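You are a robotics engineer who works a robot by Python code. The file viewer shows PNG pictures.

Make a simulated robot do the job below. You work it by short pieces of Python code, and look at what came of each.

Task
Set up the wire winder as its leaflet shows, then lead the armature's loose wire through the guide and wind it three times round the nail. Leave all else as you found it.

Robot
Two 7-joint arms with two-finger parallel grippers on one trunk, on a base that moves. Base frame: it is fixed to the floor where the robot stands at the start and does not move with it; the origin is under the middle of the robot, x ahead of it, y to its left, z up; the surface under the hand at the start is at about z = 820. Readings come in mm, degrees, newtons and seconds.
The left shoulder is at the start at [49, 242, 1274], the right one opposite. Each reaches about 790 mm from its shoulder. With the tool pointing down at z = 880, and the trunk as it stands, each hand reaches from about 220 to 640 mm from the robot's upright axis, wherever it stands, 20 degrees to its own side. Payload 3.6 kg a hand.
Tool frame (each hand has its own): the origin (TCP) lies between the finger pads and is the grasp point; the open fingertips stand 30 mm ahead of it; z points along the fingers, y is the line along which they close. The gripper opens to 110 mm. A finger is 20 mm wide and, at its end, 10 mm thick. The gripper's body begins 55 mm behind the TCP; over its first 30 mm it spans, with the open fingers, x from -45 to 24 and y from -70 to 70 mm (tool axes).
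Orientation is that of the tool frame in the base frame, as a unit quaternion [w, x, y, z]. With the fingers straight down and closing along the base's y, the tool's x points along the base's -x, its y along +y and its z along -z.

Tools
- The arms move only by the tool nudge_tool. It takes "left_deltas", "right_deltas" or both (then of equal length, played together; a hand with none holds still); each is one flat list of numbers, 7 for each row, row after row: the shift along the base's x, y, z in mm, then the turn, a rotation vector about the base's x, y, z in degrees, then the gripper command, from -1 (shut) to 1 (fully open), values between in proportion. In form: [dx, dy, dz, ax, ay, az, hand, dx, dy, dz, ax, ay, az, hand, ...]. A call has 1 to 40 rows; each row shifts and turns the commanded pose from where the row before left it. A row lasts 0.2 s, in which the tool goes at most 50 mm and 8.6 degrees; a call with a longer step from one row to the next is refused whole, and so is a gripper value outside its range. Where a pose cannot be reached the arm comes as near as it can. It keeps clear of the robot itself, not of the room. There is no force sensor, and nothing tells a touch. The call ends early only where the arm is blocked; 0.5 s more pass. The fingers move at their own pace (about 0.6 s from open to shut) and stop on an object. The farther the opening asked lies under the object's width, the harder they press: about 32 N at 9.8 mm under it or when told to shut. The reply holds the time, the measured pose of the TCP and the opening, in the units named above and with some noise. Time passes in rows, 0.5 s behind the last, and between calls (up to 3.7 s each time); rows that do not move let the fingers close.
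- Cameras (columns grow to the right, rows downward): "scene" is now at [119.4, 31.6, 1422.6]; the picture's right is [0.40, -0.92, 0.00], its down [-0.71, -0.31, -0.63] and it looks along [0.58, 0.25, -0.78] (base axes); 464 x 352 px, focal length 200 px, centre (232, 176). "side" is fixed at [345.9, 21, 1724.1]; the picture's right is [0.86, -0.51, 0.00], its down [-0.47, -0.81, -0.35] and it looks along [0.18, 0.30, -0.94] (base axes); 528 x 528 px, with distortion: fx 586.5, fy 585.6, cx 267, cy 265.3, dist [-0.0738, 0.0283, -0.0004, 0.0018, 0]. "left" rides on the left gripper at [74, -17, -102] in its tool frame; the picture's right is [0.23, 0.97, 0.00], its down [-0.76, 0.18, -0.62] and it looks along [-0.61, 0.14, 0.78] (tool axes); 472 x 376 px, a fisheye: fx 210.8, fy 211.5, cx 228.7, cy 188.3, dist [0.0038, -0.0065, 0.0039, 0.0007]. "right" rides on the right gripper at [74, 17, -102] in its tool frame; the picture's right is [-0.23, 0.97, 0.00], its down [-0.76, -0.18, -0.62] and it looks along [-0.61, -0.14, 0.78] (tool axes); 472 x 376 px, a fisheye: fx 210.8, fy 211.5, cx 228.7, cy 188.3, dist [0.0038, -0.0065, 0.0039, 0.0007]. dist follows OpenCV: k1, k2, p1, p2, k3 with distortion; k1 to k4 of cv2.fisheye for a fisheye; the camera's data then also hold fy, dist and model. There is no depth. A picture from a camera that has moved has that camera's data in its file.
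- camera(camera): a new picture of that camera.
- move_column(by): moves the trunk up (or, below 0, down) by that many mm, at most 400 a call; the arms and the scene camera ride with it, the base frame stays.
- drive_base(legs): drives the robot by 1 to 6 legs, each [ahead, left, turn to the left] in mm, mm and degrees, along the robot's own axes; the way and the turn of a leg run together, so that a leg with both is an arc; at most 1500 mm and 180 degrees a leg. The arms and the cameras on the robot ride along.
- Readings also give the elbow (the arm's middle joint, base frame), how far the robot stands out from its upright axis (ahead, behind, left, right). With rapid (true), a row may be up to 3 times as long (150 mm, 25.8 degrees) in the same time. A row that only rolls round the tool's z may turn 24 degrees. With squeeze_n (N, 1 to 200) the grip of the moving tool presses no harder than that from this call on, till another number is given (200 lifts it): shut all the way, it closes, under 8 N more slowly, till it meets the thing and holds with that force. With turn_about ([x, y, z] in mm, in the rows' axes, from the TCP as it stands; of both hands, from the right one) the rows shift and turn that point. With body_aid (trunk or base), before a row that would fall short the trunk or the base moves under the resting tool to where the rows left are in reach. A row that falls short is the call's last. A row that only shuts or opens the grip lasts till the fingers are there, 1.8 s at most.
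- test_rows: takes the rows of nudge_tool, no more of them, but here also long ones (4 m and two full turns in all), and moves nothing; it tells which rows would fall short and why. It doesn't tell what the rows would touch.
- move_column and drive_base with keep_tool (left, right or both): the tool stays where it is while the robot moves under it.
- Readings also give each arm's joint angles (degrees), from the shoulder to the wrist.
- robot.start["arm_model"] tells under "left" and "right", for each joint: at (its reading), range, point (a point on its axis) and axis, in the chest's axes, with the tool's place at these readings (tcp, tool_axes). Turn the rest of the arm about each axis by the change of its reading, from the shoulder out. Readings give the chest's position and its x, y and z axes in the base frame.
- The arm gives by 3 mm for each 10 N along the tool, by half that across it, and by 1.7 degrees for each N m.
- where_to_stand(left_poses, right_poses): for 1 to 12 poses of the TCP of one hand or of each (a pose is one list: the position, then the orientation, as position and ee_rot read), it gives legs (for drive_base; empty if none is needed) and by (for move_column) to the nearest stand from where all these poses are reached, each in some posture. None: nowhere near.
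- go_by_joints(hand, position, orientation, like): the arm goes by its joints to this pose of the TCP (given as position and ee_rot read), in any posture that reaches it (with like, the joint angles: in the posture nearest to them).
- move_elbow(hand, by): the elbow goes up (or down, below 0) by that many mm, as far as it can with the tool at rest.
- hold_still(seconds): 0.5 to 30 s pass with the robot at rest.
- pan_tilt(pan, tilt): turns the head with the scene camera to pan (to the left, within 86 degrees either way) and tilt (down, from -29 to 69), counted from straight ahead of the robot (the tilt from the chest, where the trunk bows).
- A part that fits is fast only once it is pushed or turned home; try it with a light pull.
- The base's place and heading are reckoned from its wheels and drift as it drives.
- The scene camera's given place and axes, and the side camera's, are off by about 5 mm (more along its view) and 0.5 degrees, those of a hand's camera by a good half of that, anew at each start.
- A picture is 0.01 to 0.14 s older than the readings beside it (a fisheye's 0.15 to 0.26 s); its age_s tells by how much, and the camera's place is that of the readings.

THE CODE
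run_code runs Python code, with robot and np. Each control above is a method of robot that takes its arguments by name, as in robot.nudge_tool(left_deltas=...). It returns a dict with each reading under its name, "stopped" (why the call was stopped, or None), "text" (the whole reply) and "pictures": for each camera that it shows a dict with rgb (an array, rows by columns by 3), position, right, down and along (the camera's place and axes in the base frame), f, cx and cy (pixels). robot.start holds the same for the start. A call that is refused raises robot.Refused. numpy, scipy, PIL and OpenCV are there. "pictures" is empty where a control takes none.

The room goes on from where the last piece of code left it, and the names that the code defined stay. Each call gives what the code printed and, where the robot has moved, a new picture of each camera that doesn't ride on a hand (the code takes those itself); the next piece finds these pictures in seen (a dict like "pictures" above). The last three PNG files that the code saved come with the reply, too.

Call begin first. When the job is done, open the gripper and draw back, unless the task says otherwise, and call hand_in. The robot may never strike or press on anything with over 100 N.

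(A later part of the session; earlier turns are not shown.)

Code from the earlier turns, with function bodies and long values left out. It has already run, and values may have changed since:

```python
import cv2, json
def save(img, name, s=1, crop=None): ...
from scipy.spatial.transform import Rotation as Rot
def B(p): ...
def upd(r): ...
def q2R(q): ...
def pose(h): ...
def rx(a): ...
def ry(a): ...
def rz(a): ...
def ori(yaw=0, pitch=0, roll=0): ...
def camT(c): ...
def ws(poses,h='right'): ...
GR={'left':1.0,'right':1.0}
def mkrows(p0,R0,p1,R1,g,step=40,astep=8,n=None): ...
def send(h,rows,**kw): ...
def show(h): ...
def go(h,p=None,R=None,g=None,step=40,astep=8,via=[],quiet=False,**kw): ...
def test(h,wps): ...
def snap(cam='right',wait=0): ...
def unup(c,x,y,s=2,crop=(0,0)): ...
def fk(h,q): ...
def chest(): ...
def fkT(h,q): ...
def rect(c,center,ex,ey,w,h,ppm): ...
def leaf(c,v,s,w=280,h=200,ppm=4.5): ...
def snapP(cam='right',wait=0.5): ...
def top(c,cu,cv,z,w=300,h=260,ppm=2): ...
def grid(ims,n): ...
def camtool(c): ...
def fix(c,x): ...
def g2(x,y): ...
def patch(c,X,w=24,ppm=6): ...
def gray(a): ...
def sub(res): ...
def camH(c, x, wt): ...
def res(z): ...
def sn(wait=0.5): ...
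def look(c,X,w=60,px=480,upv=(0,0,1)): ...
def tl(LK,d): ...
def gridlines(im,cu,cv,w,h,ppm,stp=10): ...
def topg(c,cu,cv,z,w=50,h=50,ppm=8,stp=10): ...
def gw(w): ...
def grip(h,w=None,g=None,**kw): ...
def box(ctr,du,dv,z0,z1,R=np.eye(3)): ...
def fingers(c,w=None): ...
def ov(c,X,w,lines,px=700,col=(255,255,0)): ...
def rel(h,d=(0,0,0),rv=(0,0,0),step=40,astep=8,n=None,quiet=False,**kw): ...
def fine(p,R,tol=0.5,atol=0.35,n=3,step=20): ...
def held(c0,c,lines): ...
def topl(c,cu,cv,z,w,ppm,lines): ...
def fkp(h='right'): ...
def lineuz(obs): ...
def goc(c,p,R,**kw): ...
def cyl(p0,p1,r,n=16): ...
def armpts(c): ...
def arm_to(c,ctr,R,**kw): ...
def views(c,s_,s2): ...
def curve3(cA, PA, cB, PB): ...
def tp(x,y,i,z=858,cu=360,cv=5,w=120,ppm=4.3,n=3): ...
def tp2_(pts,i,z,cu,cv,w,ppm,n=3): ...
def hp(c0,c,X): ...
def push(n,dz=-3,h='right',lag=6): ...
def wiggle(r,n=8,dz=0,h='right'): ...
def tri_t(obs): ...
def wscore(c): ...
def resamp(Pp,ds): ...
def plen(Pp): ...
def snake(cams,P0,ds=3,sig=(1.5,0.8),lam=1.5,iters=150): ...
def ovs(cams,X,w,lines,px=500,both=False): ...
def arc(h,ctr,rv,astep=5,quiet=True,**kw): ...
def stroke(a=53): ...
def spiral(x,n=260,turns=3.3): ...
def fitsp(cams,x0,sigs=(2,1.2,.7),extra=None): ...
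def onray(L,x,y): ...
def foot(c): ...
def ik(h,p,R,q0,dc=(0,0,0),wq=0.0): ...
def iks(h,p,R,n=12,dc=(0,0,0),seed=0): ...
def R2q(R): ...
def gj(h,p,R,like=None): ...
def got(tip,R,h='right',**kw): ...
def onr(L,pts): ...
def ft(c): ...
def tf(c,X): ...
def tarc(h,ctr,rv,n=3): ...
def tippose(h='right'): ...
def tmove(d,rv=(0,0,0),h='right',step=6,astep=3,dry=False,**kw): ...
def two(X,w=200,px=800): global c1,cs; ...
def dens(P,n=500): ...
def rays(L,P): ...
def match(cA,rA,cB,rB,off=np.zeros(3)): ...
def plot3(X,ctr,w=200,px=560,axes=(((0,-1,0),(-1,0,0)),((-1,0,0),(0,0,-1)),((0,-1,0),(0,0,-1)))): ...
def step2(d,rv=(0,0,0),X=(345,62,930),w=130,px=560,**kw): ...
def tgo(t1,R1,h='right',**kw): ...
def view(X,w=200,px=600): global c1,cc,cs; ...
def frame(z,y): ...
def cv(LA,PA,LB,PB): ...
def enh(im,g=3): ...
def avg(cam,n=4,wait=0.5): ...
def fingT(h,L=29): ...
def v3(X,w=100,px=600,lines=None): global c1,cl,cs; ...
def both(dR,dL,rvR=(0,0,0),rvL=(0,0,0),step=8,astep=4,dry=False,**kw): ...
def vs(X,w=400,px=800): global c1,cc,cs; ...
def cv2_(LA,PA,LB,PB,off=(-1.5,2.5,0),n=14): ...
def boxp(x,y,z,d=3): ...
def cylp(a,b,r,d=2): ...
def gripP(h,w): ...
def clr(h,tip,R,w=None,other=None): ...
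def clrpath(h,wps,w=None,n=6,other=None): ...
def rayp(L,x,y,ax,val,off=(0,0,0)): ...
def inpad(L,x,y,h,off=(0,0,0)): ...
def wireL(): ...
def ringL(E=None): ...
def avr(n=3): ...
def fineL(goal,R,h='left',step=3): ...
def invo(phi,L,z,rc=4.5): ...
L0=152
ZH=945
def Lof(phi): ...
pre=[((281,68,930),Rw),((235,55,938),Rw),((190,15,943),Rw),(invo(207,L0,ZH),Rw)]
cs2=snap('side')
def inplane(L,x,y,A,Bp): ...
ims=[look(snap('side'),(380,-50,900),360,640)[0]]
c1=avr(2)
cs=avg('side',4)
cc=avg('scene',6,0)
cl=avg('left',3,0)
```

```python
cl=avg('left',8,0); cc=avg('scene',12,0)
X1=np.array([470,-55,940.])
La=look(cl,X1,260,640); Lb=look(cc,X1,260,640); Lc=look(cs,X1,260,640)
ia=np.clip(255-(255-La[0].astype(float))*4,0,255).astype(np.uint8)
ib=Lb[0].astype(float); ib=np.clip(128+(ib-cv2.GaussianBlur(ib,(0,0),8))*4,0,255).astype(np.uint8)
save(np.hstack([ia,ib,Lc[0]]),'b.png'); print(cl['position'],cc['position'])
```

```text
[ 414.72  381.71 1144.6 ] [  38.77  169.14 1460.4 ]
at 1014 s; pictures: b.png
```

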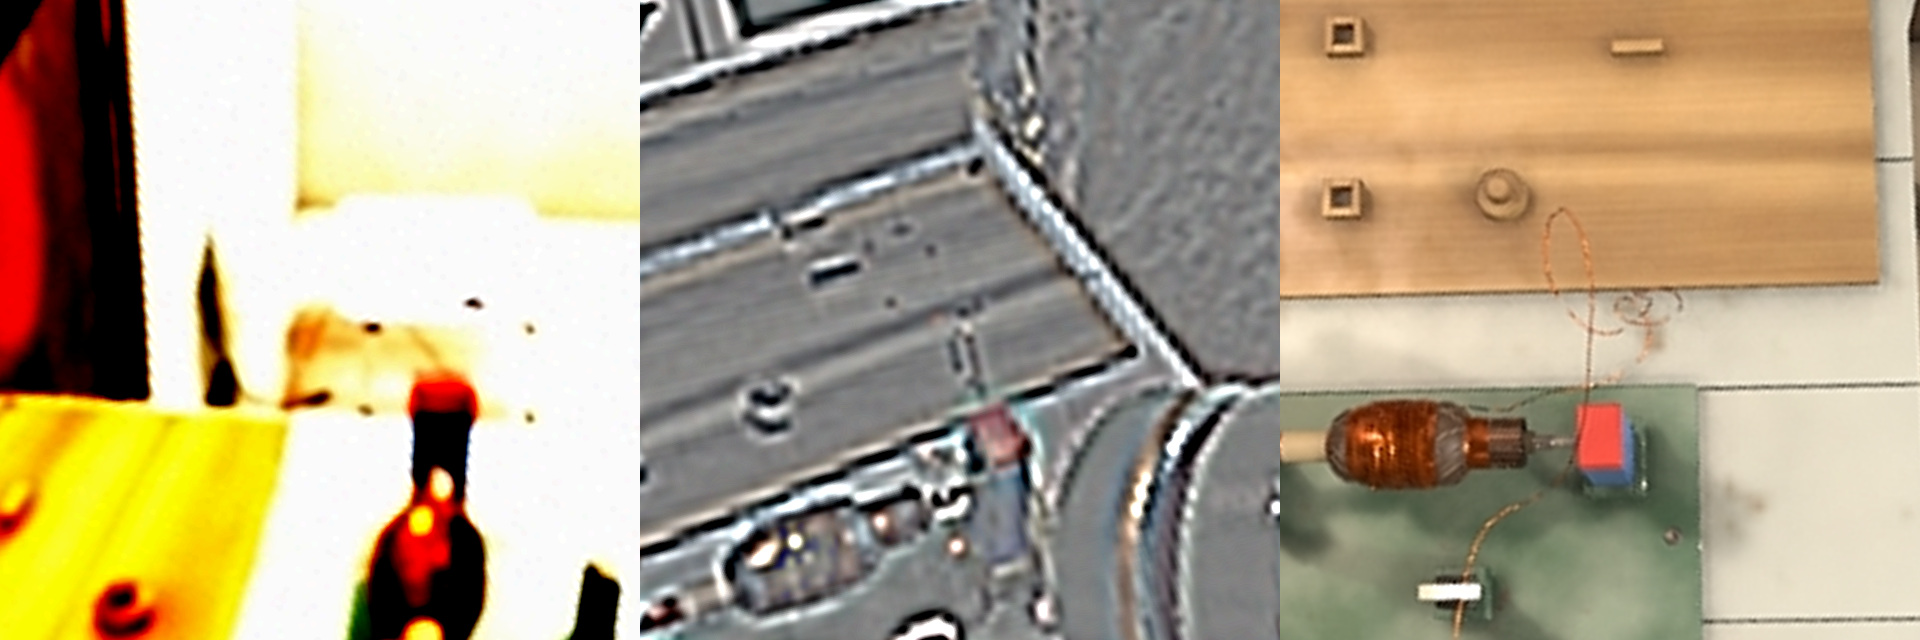

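```python
print(tl([La,Lb,Lc],{'top':[(1,260,228),(2,280,208)],'b':[(1,325,330),(2,345,330)]}))
Rw2=ori(135)
clrpath('right',[(invo(195,L0-5,ZH),ori(160)),(invo(207,L0,ZH),Rw2)])
tgo(invo(192,L0-12,ZH),ori(160),step=3.5,astep=5)
ims=[look(snap('side',0.5),(380,-50,900),360,640)[0]]
tgo(invo(207,L0,ZH),Rw2,step=3.5,astep=5)
ims.append(look(snap('side',0.5),(380,-50,900),360,640)[0])
c1=avr(3); ims.append(look(c1,(290,-20,910),200,640)[0])
save(np.hstack(ims),'b.png')
```

```text
top [508.55 -43.93 964.83] [array([-0.9, -0.5]), array([0.7, 2.5])]
b [469.84 -61.66 929.22] [array([1. , 0.5]), array([-0.8, -2.7])]
{'top': array([508.55, -43.93, 964.83]), 'b': array([469.84, -61.66, 929.22])}
[163. -44. 945.] {'nail': 84, 'disc': 129, 'guide': 167, 'arm': 198, 'posts': 187, 'table': 130, 'hand': 234}
[169. -75. 945.] {'nail': 84, 'disc': 145, 'guide': 181, 'arm': 215, 'posts': 200, 'table': 137, 'hand': 296}
right p [167.47 -34.27 973.  ] yaw,pitch,roll [159.96  -0.01  -0.23] w 0.1 j [24.2, 54.2, -53.1, 141.8, 92.8, -125.2, -45.5]
tip [167.51 -34.16 944.  ]
right p [168.8  -75.32 974.6 ] yaw,pitch,roll [134.95  -0.     0.  ] w 0.1 j [18.5, 63.0, -46.2, 141.7, 90.0, -115.4, -32.0]
tip [168.8  -75.32 945.6 ]
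at 1022 s; pictures: scene, side, b.png
```

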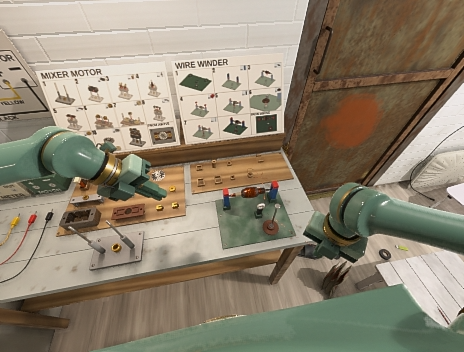

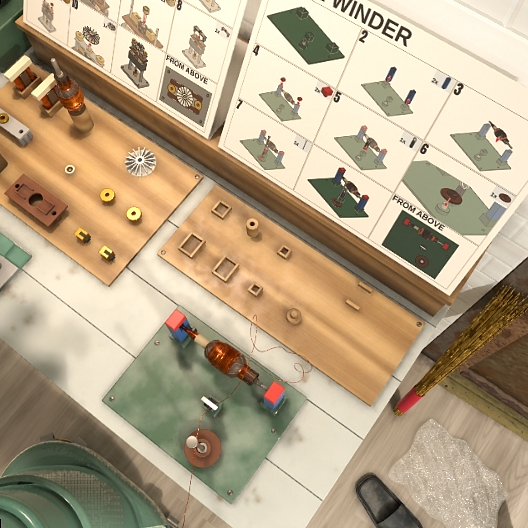

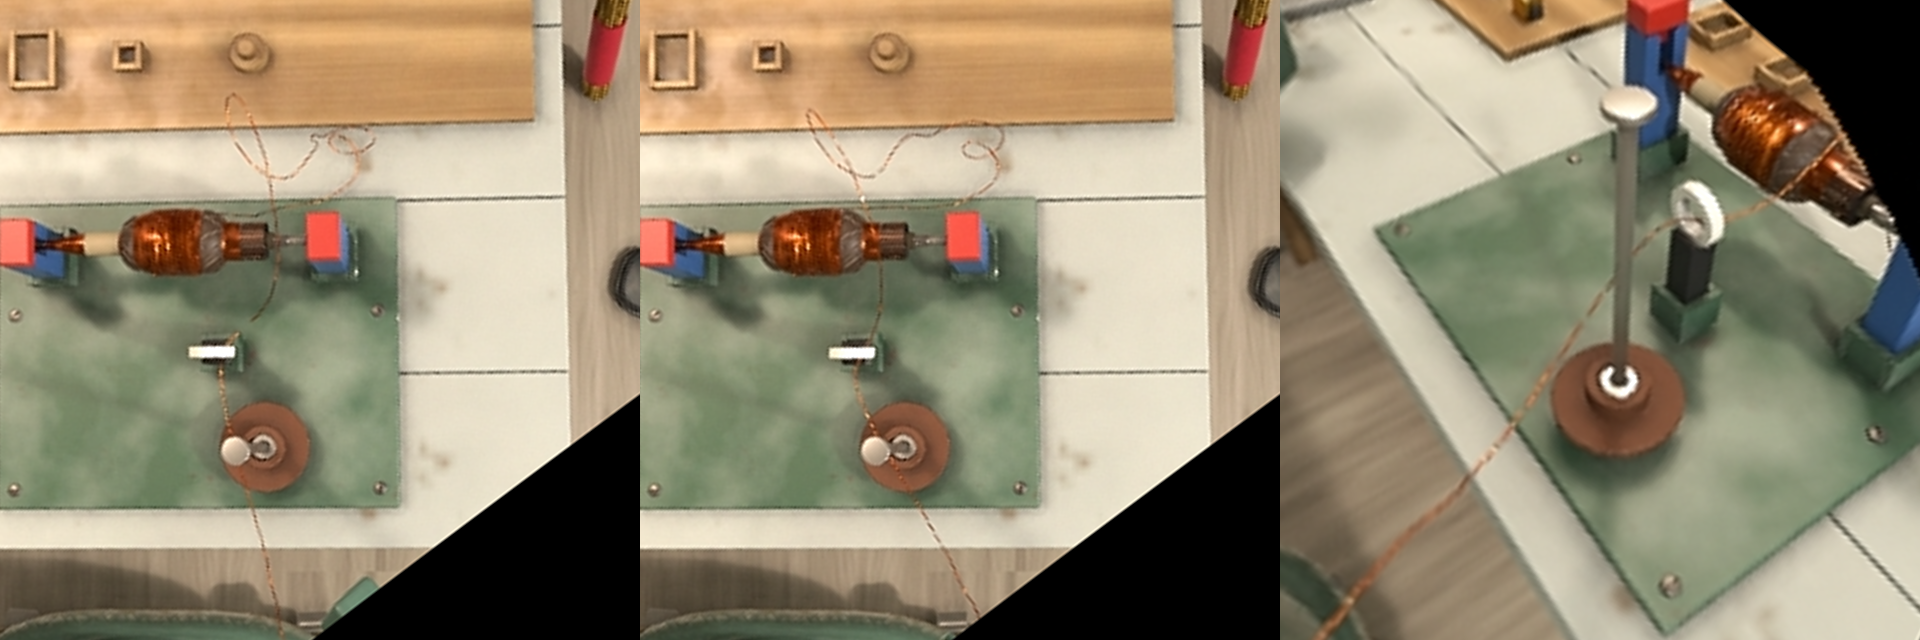

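```python
def path(pts,h='right',**kw):
    """pts: list of (tip,R), one row each"""
    p0,R0=pose(h); rows=[]
    for t,R in pts:
        p=np.array(t,float)-29*R[:,2]
        rows.append(list(map(float,B(p-p0)))+list(map(float,B(Rot.from_matrix(R@R0.T).as_rotvec(degrees=True))))+[float(GR[h])]); p0,R0=p,R
    if kw.pop('dry',False):
        print(robot.test_rows(**{h+'_deltas':[x for r_ in rows[:40] for x in r_]})['text']); return
    r=send(h,rows,**kw); show(h); print('tip',tippose(h)[0], r.get('stopped')); return r
def orbit(p0,p1,La_,Lb_,z0,z1,y0,y1,dphi=3,**kw):
    n=int(np.ceil(abs(p1-p0)/dphi)); f=np.arange(1,n+1)/n
    return path([(invo(p0+(p1-p0)*k,La_+(Lb_-La_)*k,z0+(z1-z0)*k),ori(y0+(y1-y0)*k)) for k in f],**kw)
orbit(207,245,L0,L0-2,ZH,ZH,135,135)
ims=[look(snap('side',0.5),(310,-30,900),200,640)[0]]
orbit(245,280,L0-2,L0-5,ZH,ZH,135,135)
ims.append(look(snap('side',0.5),(310,-30,900),200,640)[0])
c1=avr(3); ims.append(cv2.resize(c1['rgb'],None,fx=640/376,fy=640/376,interpolation=cv2.INTER_CUBIC)[:,80:720])
save(np.hstack(ims),'b.png')
```

```text
right p [ 239.14 -143.68  973.6 ] yaw,pitch,roll [135.09   0.11   0.02] w 0.1 j [21.1, 67.5, -38.8, 126.3, 95.1, -106.4, -53.6]
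tip [ 239.09 -143.65  944.6 ] None
right p [ 328.13 -157.61  974.  ] yaw,pitch,roll [135.09   0.11   0.02] w 0.1 j [33.6, 55.9, -40.0, 107.0, 99.2, -115.4, -60.8]
tip [ 328.09 -157.57  945.  ] None
at 1030 s; pictures: scene, side, b.png
```

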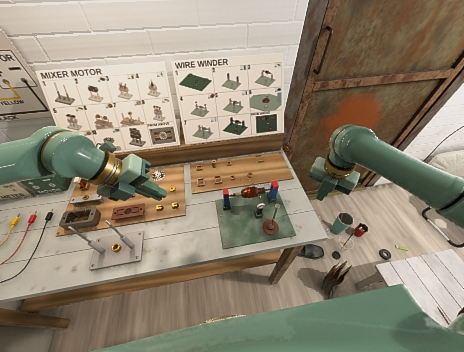

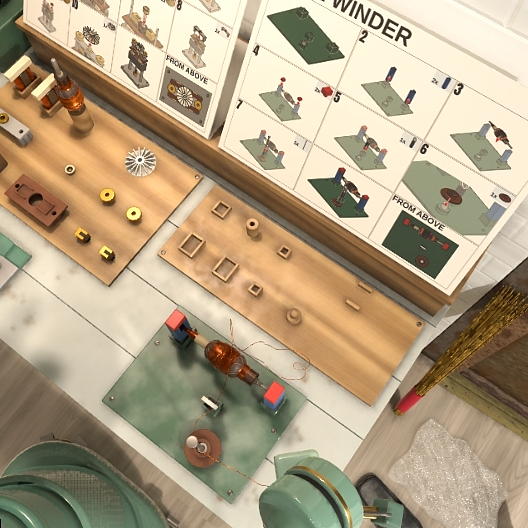

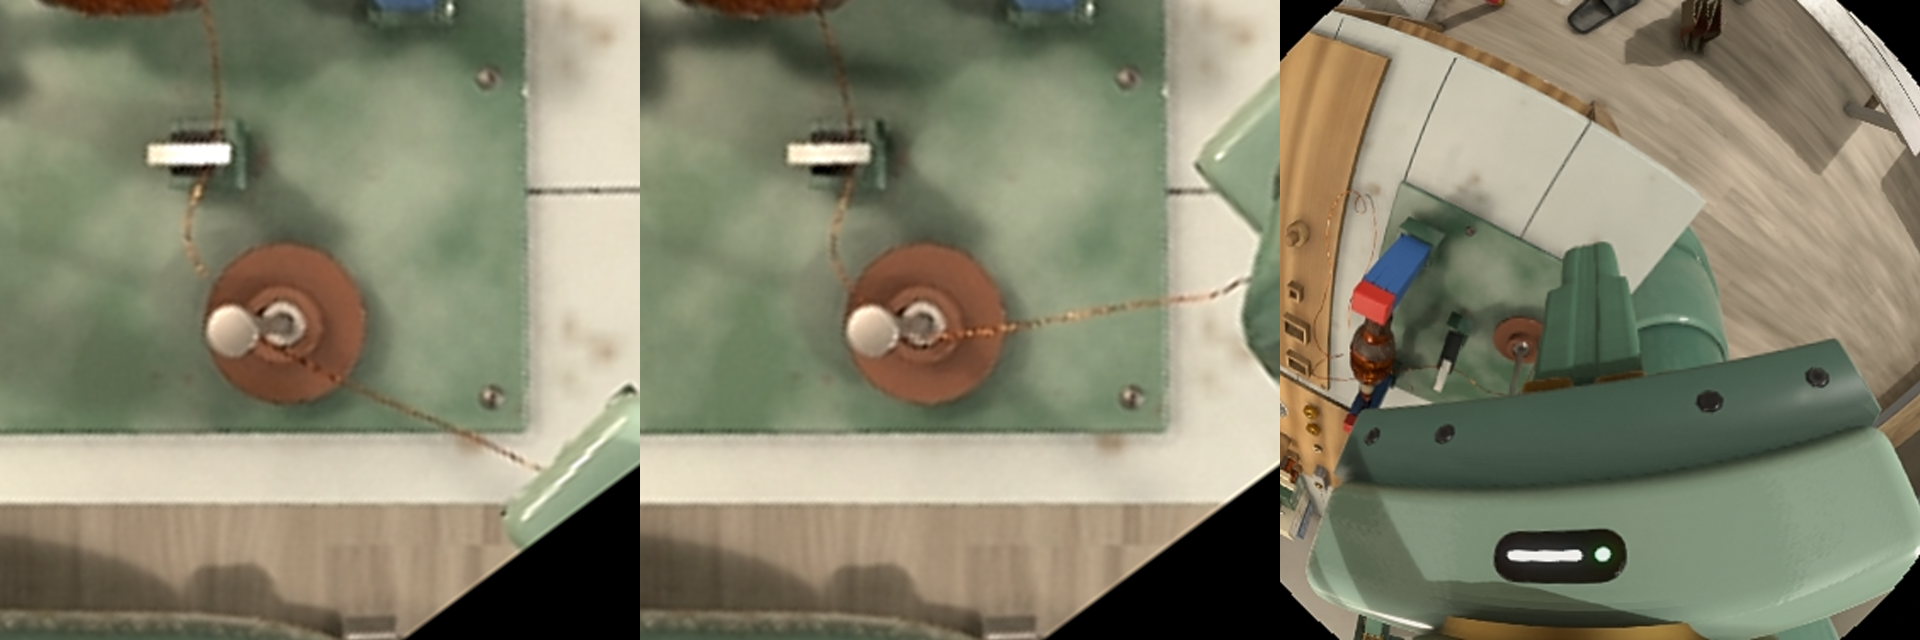

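```python
c1=avr(6); cs=avg('side',4,0)
X1=np.array([430,0,915.])
LK=[look(c1,X1,240,950),look(cs,X1,240,950)]
save(np.hstack([l[0] for l in LK]),'b.png'); print(c1['position'])
```

```text
[ 367.56 -220.08 1077.17]
at 1030 s; pictures: scene, side, b.png
```

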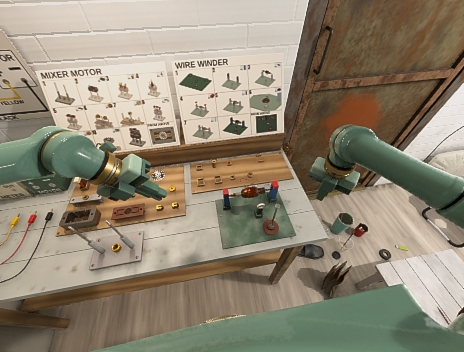

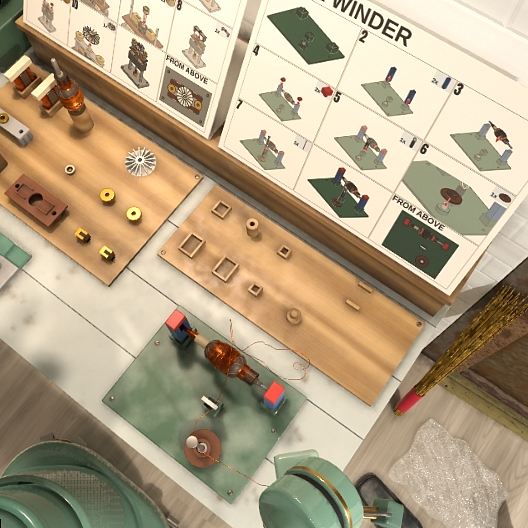

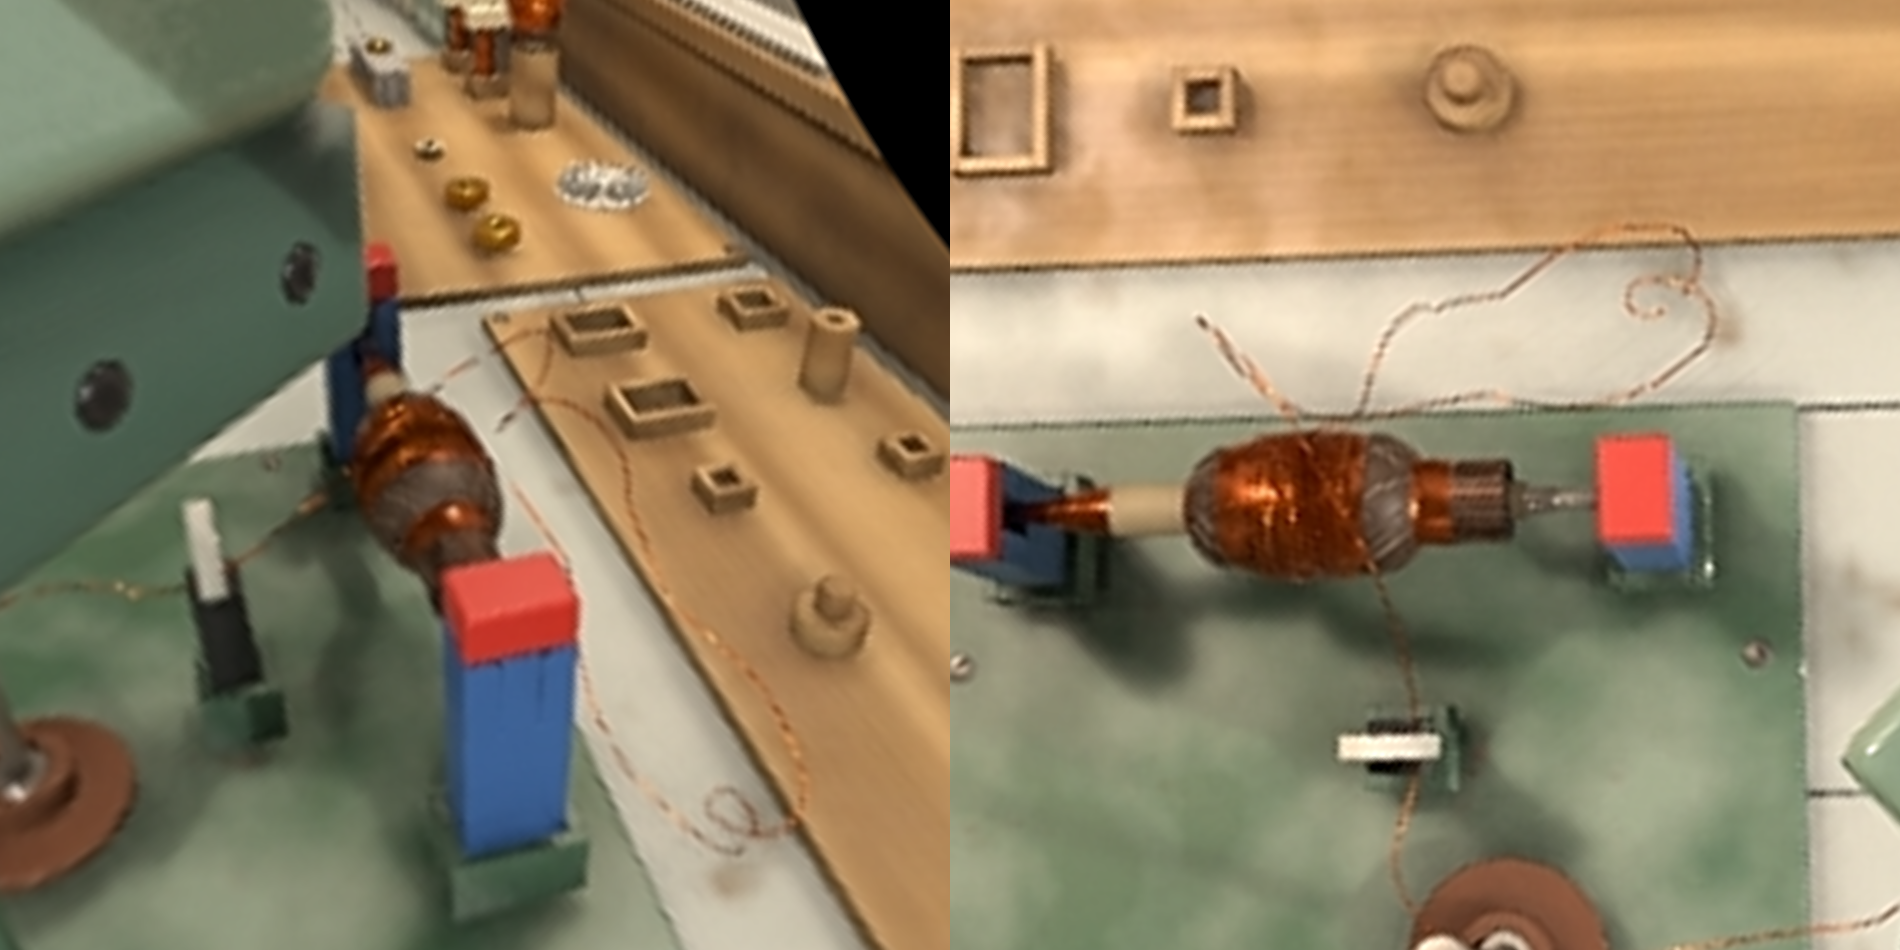

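```python
o=tl(LK,{'eye':[(0,205,572),(1,440,745)],'loopend':[(0,553,332),(1,248,318)],'curl':[(0,728,790),(1,678,295)],'far':[(0,800,800),(1,745,250)],'front':[(0,60,592),(1,446,850)]})
W=cv2_(LK[0],[(230,568),(300,515),(345,480),(400,420),(440,385),(480,357),(530,333),(553,332)],LK[1],[(465,720),(455,660),(420,560),(390,490),(350,420),(300,370),(270,340),(248,318)],n=12); print(W)
W=cv2_(LK[0],[(500,430),(520,405),(560,400),(600,420),(628,460),(640,540),(700,625),(760,690),(795,760)],LK[1],[(350,420),(410,415),(425,370),(440,330),(470,307),(550,293),(610,250),(690,228),(740,235)],n=14); print(W)
```

```text
eye [361.7   12.63 888.78] [array([-0.9, -0.3]), array([-0.5,  0.8])]
loopend [470.7   57.65 920.03] [array([0., 0.]), array([ 0., -0.])]
curl [491.03 -44.81 825.54] [array([-0., -0.]), array([-0.,  0.])]
far [499.78 -64.43 842.01] [array([-0.2, -0.2]), array([-0.2,  0.1])]
front [330.67   9.09 894.35] [array([-3.8, -0.9]), array([-1.7,  3.7])]
[[374.72   8.22 898.19]
 [383.09   9.46 902.41]
 [391.59  11.58 905.99]
 [399.72  14.04 910.21]
 [407.11  16.35 915.79]
 [414.41  18.73 921.56]
 [422.48  21.76 926.11]
 [431.45  25.77 929.22]
 [441.89  32.61 930.2 ]
 [455.79  46.75 926.19]]
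[[442.96  20.41 913.33]
 [448.59  15.01 924.48]
 [458.83  12.48 924.33]
 [467.39   8.6  919.03]
 [472.49   3.03 911.43]
 [475.43   1.5  899.18]
 [478.33   2.31 884.2 ]
 [480.35  -4.72 876.22]
 [483.82 -14.53 871.81]
 [490.36 -20.9  864.79]
 [496.84 -27.08 857.93]
 [501.45 -34.81 852.68]
 [503.87 -43.64 848.17]
 [504.74 -52.15 842.05]]
at 1030 s; pictures: none, as the robot has not moved
```

```python
t,R=tippose()
tgo(t,ori(200),astep=6)
c1=avr(5); cs=avg('side',4,0)
X1=np.array([310,-15,900.])
LK=[look(c1,X1,130,800),look(cs,X1,130,800)]
save(np.hstack([l[0] for l in LK]),'b.png'); print(c1['position'])
```

```text
right p [ 328.05 -156.27  974.8 ] yaw,pitch,roll [-160.23   -0.32    0.12] w 0.1 j [31.5, 54.4, -36.5, 107.4, 99.1, -118.2, -124.8]
tip [ 328.22 -156.27  945.8 ]
[ 399.91 -147.8  1076.38]
at 1033 s; pictures: scene, side, b.png
```

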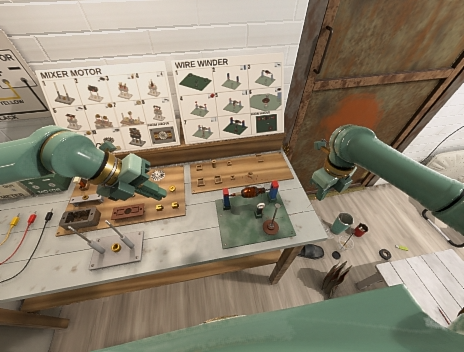

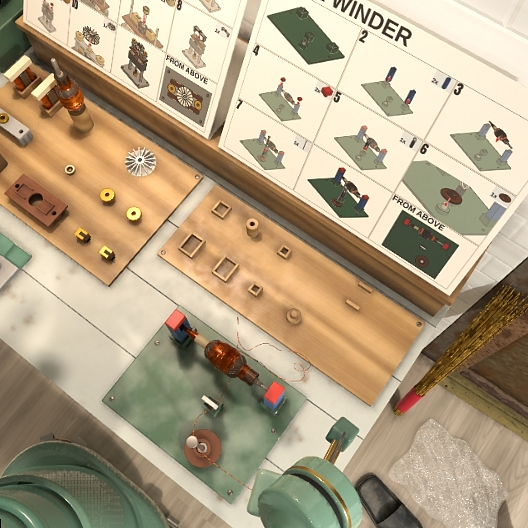

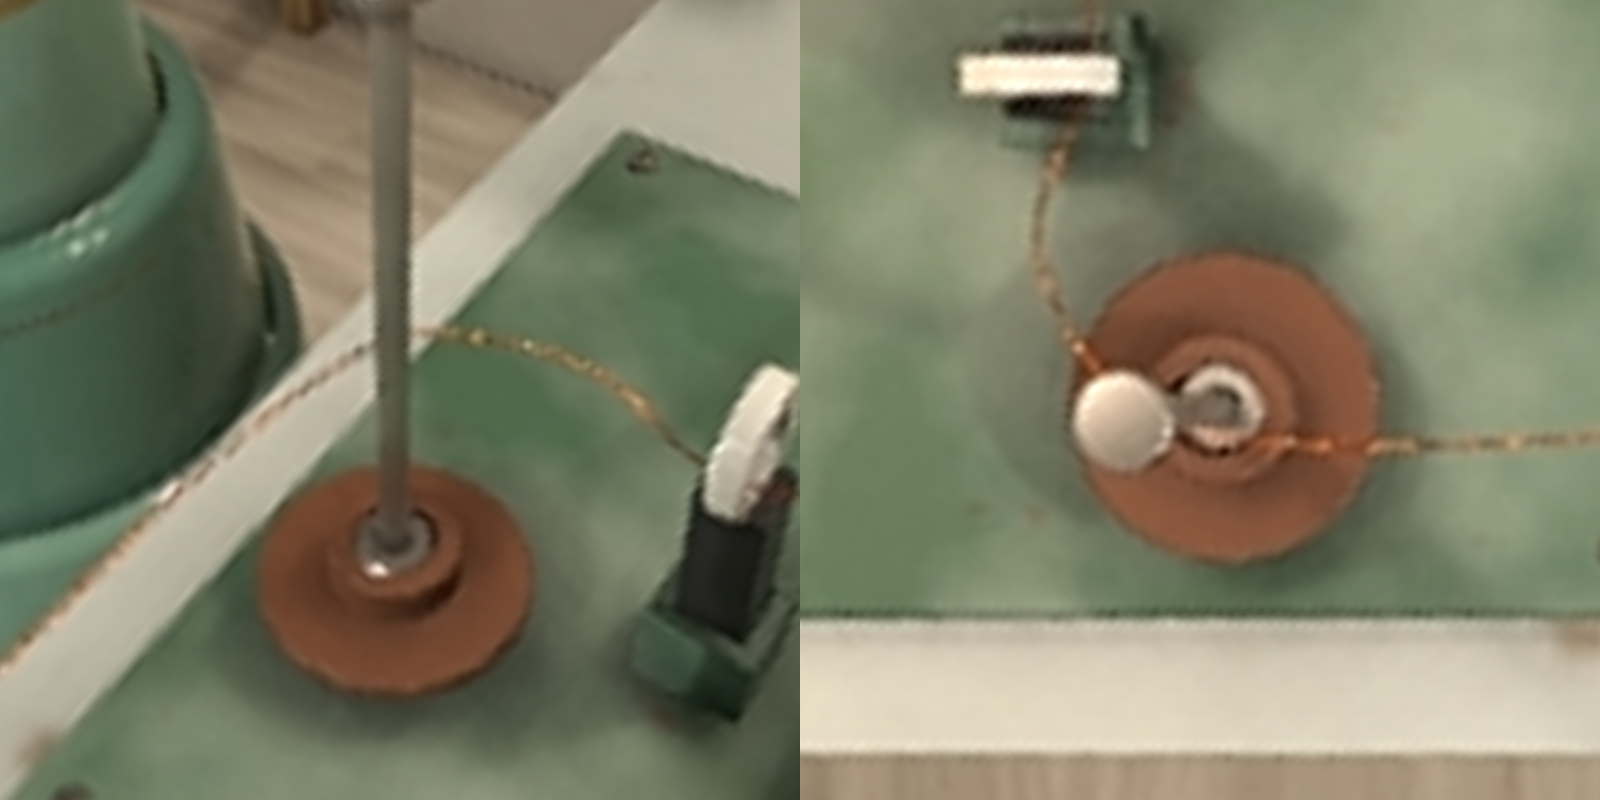

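```python
orbit(280,315,L0-5,L0-10,ZH,960,200,150,dphi=2.5)
ims=[look(snap('side',0.5),(330,-20,905),220,640)[0]]
orbit(315,345,L0-10,L0-16,960,972,150,90,dphi=2.2)
c1=avr(4); cs=avg('side',3,0)
ims+=[look(cs,(330,-20,905),220,640)[0],look(c1,(330,-10,905),170,640)[0]]
save(np.hstack(ims),'b.png')
```

```text
right p [ 404.25 -113.88  990.1 ] yaw,pitch,roll [150.1   -0.12   0.11] w 0.1 j [47.5, 41.7, -45.0, 91.2, 100.2, -123.6, -73.9]
tip [ 404.27 -113.96  961.1 ] None
right p [ 436.87  -51.56 1002.6 ] yaw,pitch,roll [90.1  -0.06  0.1 ] w 0.1 j [56.8, 32.6, -53.3, 83.1, 100.8, -123.3, -9.5]
tip [436.82 -51.59 973.6 ] None
at 1040 s; pictures: scene, side, b.png
```

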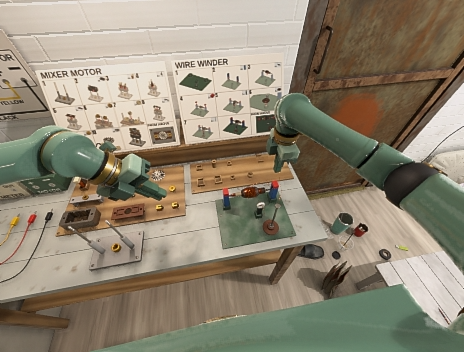

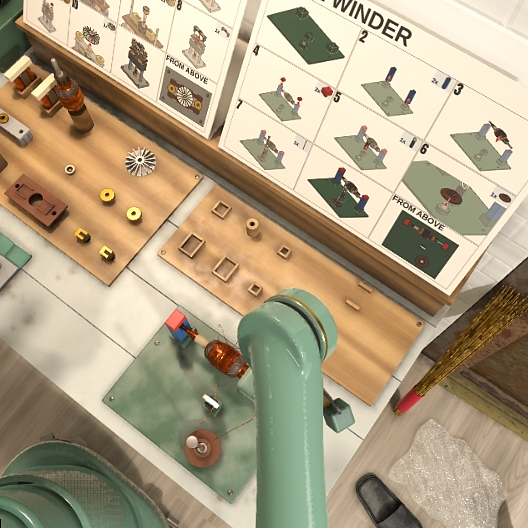

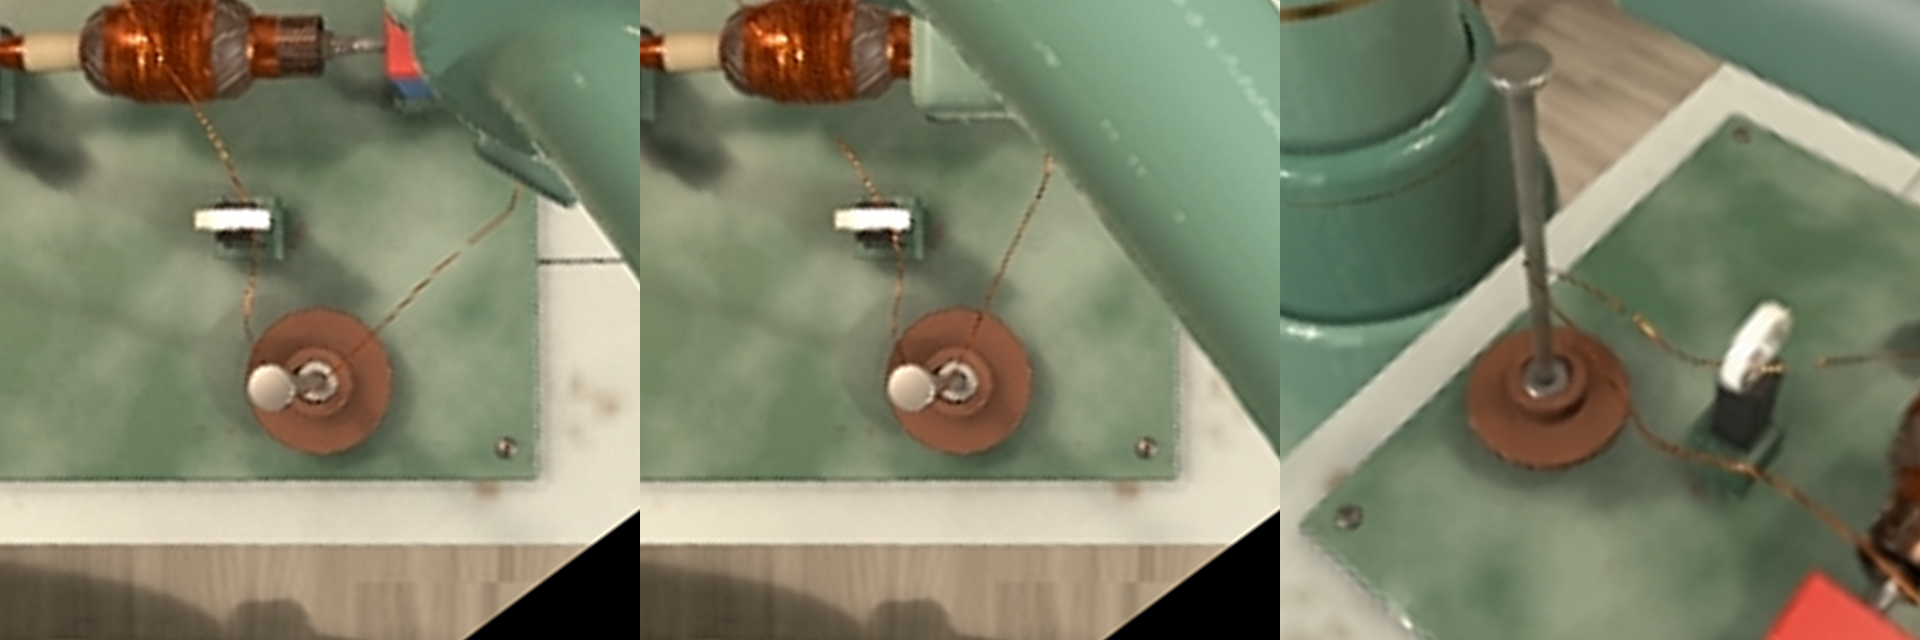

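```python
LK=[look(c1,(330,-10,905),170,640),look(cs,(330,-20,905),220,640)]
W=cv2_(LK[0],[(275,308),(300,335),(340,390),(365,437),(420,458),(470,470),(540,520)],LK[1],[(310,375),(325,345),(345,305),(370,250),(395,200),(410,160),(420,130)],n=9); print(W)
W=cv2_(LK[0],[(270,272),(320,295),(370,330),(410,358),(440,362)],LK[1],[(275,375),(258,340),(257,300),(260,270),(255,235)],n=6); print(W)
save(np.hstack([look(c1,(440,20,915),220,800)[0],cv2.resize(c1['rgb'],(1004,800),interpolation=cv2.INTER_CUBIC)]),'b.png')
```

```text
[[330.81 -27.71 929.21]
 [347.43 -36.55 940.71]
 [360.87 -44.31 949.42]
 [368.29 -47.41 945.47]
 [378.14 -51.67 950.6 ]]
[[314.41   3.15 893.24]
 [323.99   6.66 888.14]
 [335.37   6.9  886.1 ]
 [347.38   5.72 886.53]]
at 1040 s; pictures: b.png
```

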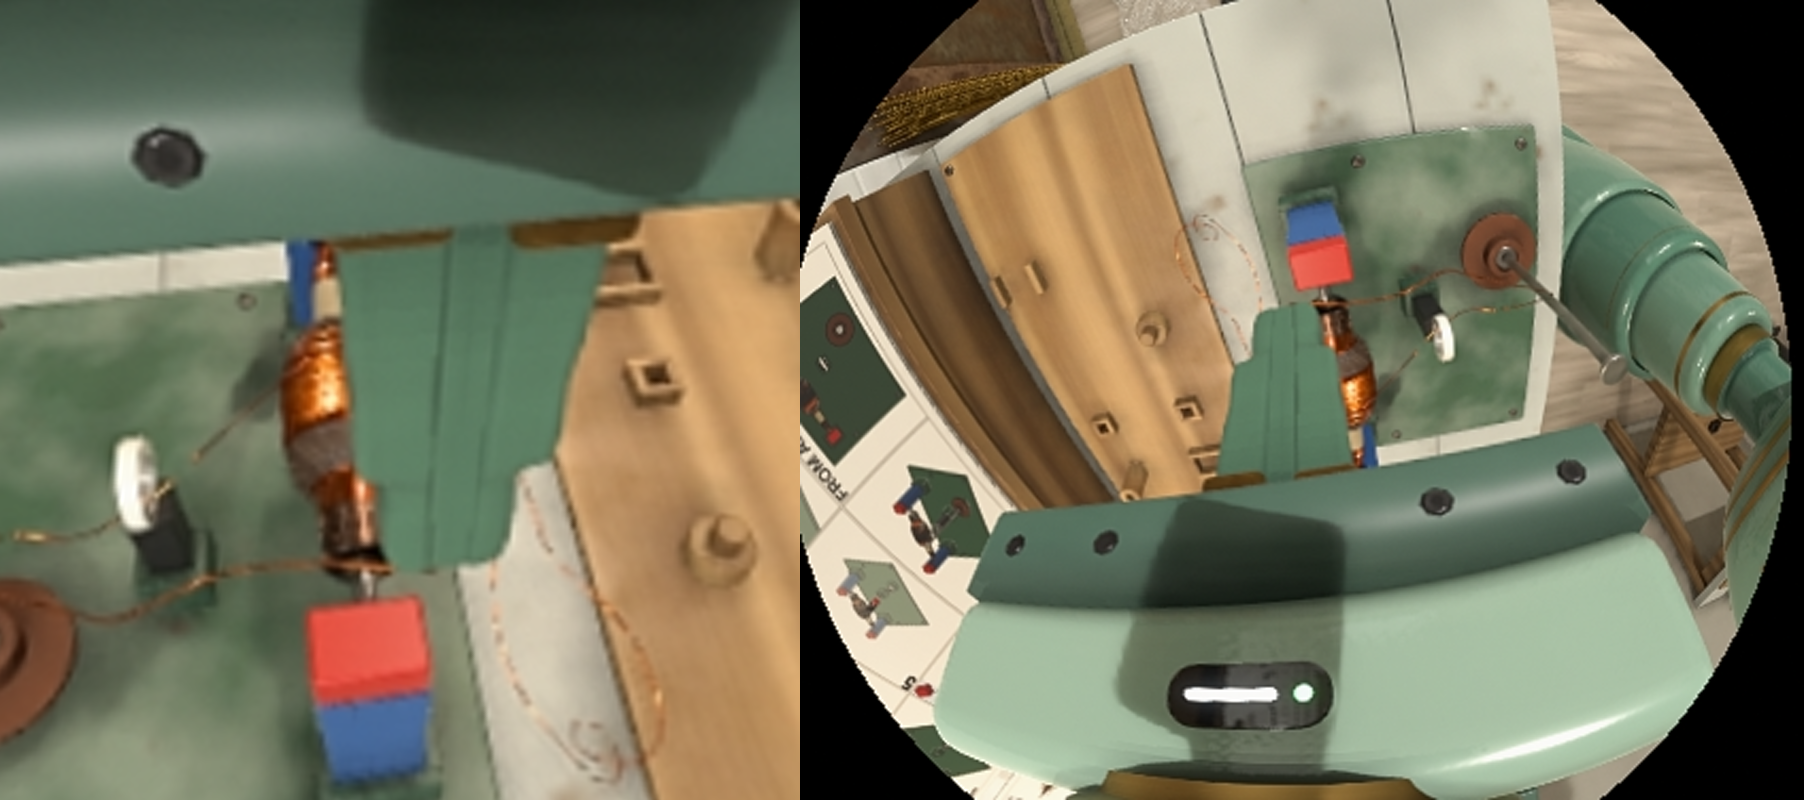

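```python
orbit(345,385,136,133,972,972,90,120,dphi=2.5)
c1=avr(3); ims=[look(c1,(330,0,910),170,640)[0]]
orbit(385,430,133,131,972,962,120,165,dphi=2.5)
c1=avr(4); cs=avg('side',3,0)
ims+=[look(c1,(320,5,910),150,640)[0],look(cs,(330,0,905),220,640)[0]]
save(np.hstack(ims),'b.png')
```

```text
right p [427.73  43.49 999.6 ] yaw,pitch,roll [119.9   -0.25  -0.33] w 0.1 j [57.5, 21.3, -56.2, 82.6, 98.4, -126.6, -27.8]
tip [427.94  43.46 970.6 ] None
right p [356.03 110.68 990.4 ] yaw,pitch,roll [164.78  -0.01  -0.11] w 0.1 j [52.9, 17.9, -60.9, 95.7, 100.5, -132.4, -53.5]
tip [356.05 110.74 961.4 ] None
at 1049 s; pictures: scene, side, b.png
```

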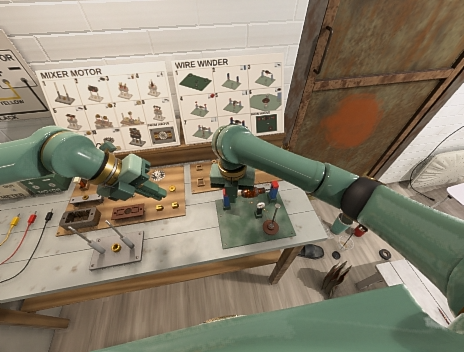

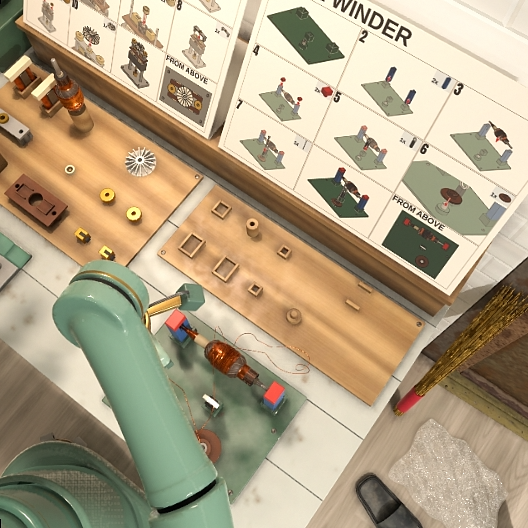

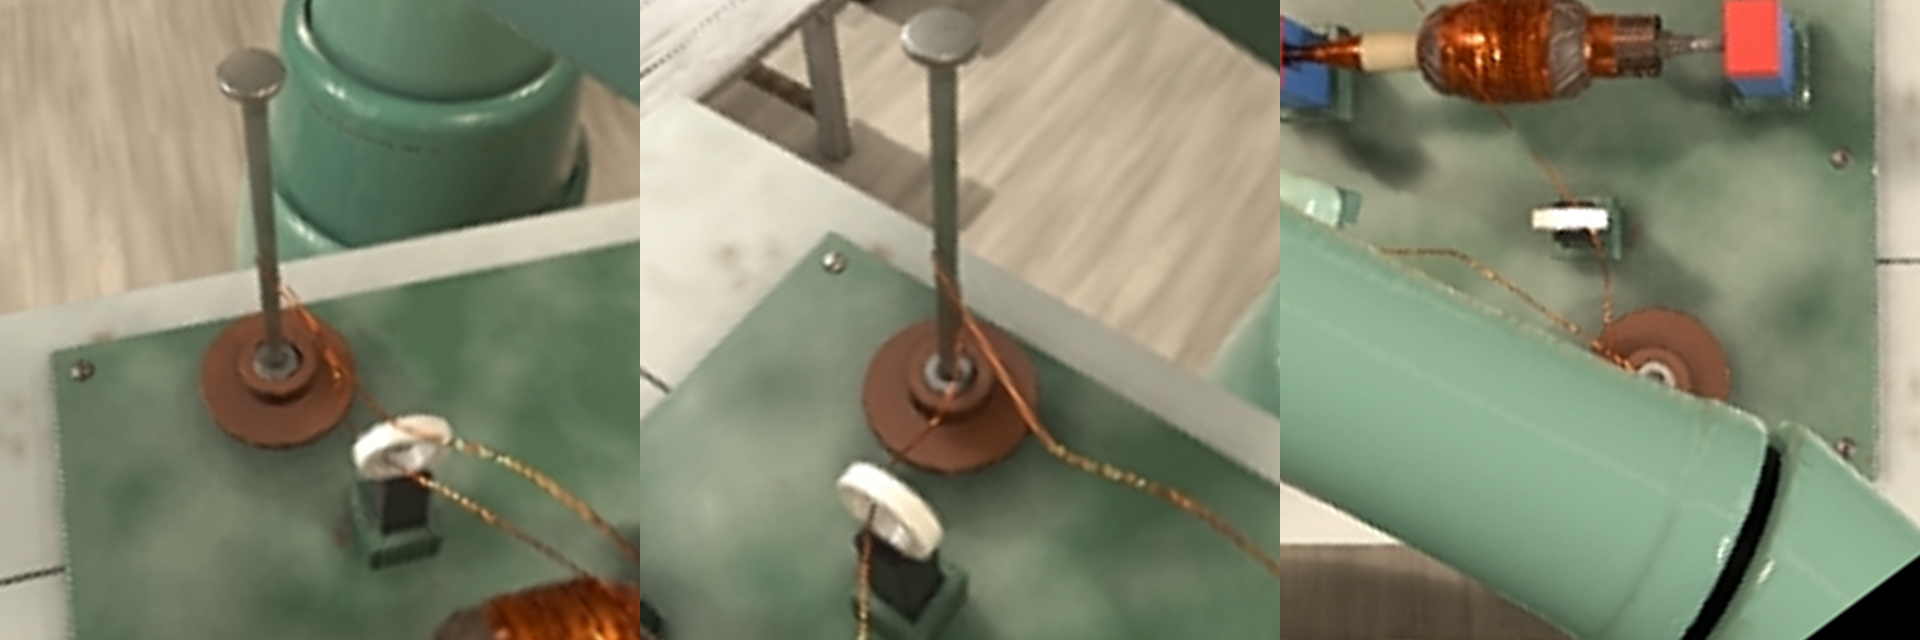

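```python
orbit(430,485,131,132,962,935,165,205,dphi=2.5)
c1=avr(4); ims=[look(c1,(305,0,905),110,640)[0]]
orbit(485,540,132,128,935,925,205,125,dphi=2.5)
c1=avr(4); cs=avg('side',3,0)
ims+=[look(c1,(305,-5,905),110,640)[0],look(cs,(290,-10,905),200,640)[0]]
save(np.hstack(ims),'b.png')
```

```text
right p [235.56 100.46 963.6 ] yaw,pitch,roll [-154.64   -0.06    0.15] w 0.1 j [41.7, 25.6, -66.7, 120.2, 99.2, -137.3, -75.7]
tip [235.61 100.4  934.6 ] None
right p [177.83  -5.1  954.7 ] yaw,pitch,roll [124.94   0.11   0.03] w 0.1 j [31.9, 49.0, -64.0, 136.7, 89.4, -122.7, -7.6]
tip [177.79  -5.06 925.7 ] None
at 1059 s; pictures: scene, side, b.png
```

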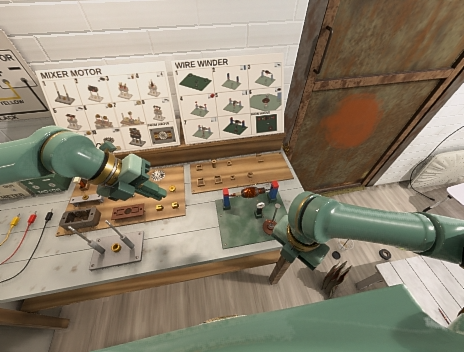

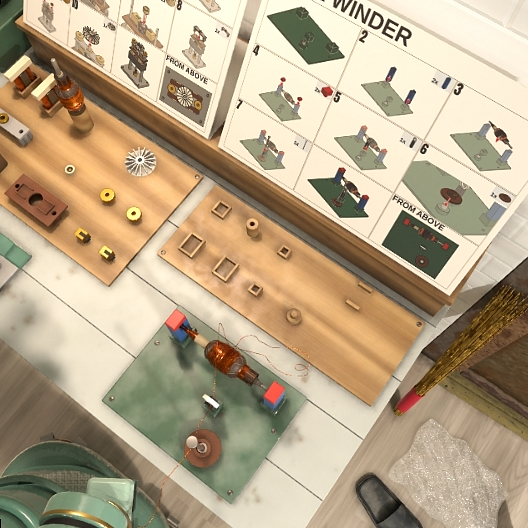

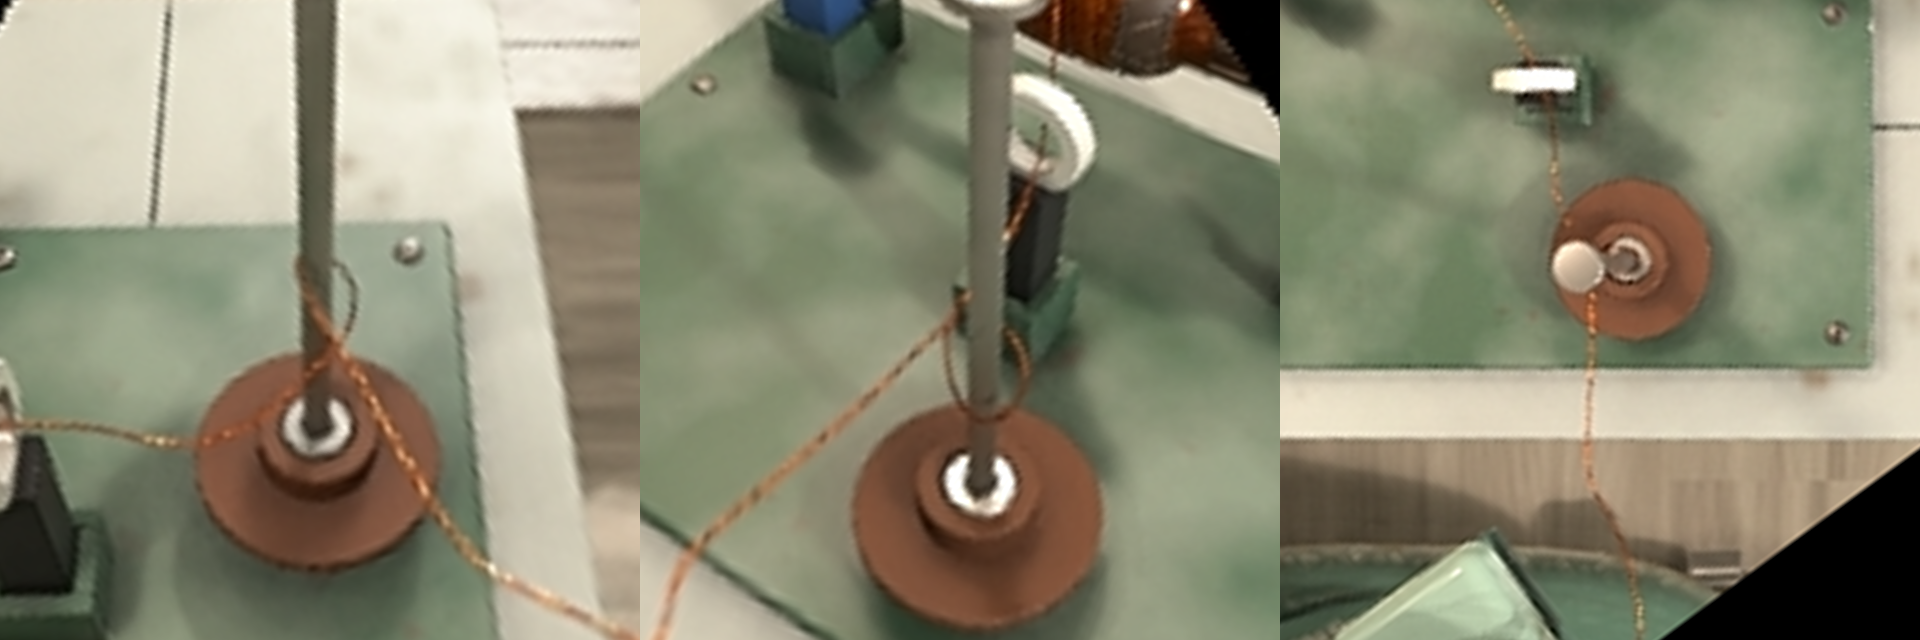

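```python
orbit(540,595,128,123,925,922,125,180,dphi=2.5)
c1=avr(3); ims=[look(c1,(305,-12,905),110,640)[0]]
orbit(595,645,123,118,922,935,180,190,dphi=2.5)
c1=avr(4); cs=avg('side',3,0)
ims+=[look(c1,(305,-12,905),110,640)[0],look(cs,(310,-30,905),200,640)[0]]
save(np.hstack(ims),'b.png')
X1=np.array([430,10,915.])
LK=[look(c1,X1,220,900),look(cs,X1,220,900)]
save(np.hstack([l[0] for l in LK]),'a.png')
```

```text
right p [ 231.7  -109.38  951.7 ] yaw,pitch,roll [-179.94   -0.14   -0.09] w 0.1 j [28.5, 64.2, -52.1, 127.0, 89.4, -104.0, -92.7]
tip [ 231.77 -109.33  922.7 ] None
right p [ 332.47 -126.    962.9 ] yaw,pitch,roll [-170.38   -0.08    0.14] w 0.1 j [39.7, 53.6, -49.5, 106.5, 97.1, -112.1, -111.6]
tip [ 332.52 -126.07  933.9 ] None
at 1070 s; pictures: scene, side, b.png, a.png
```

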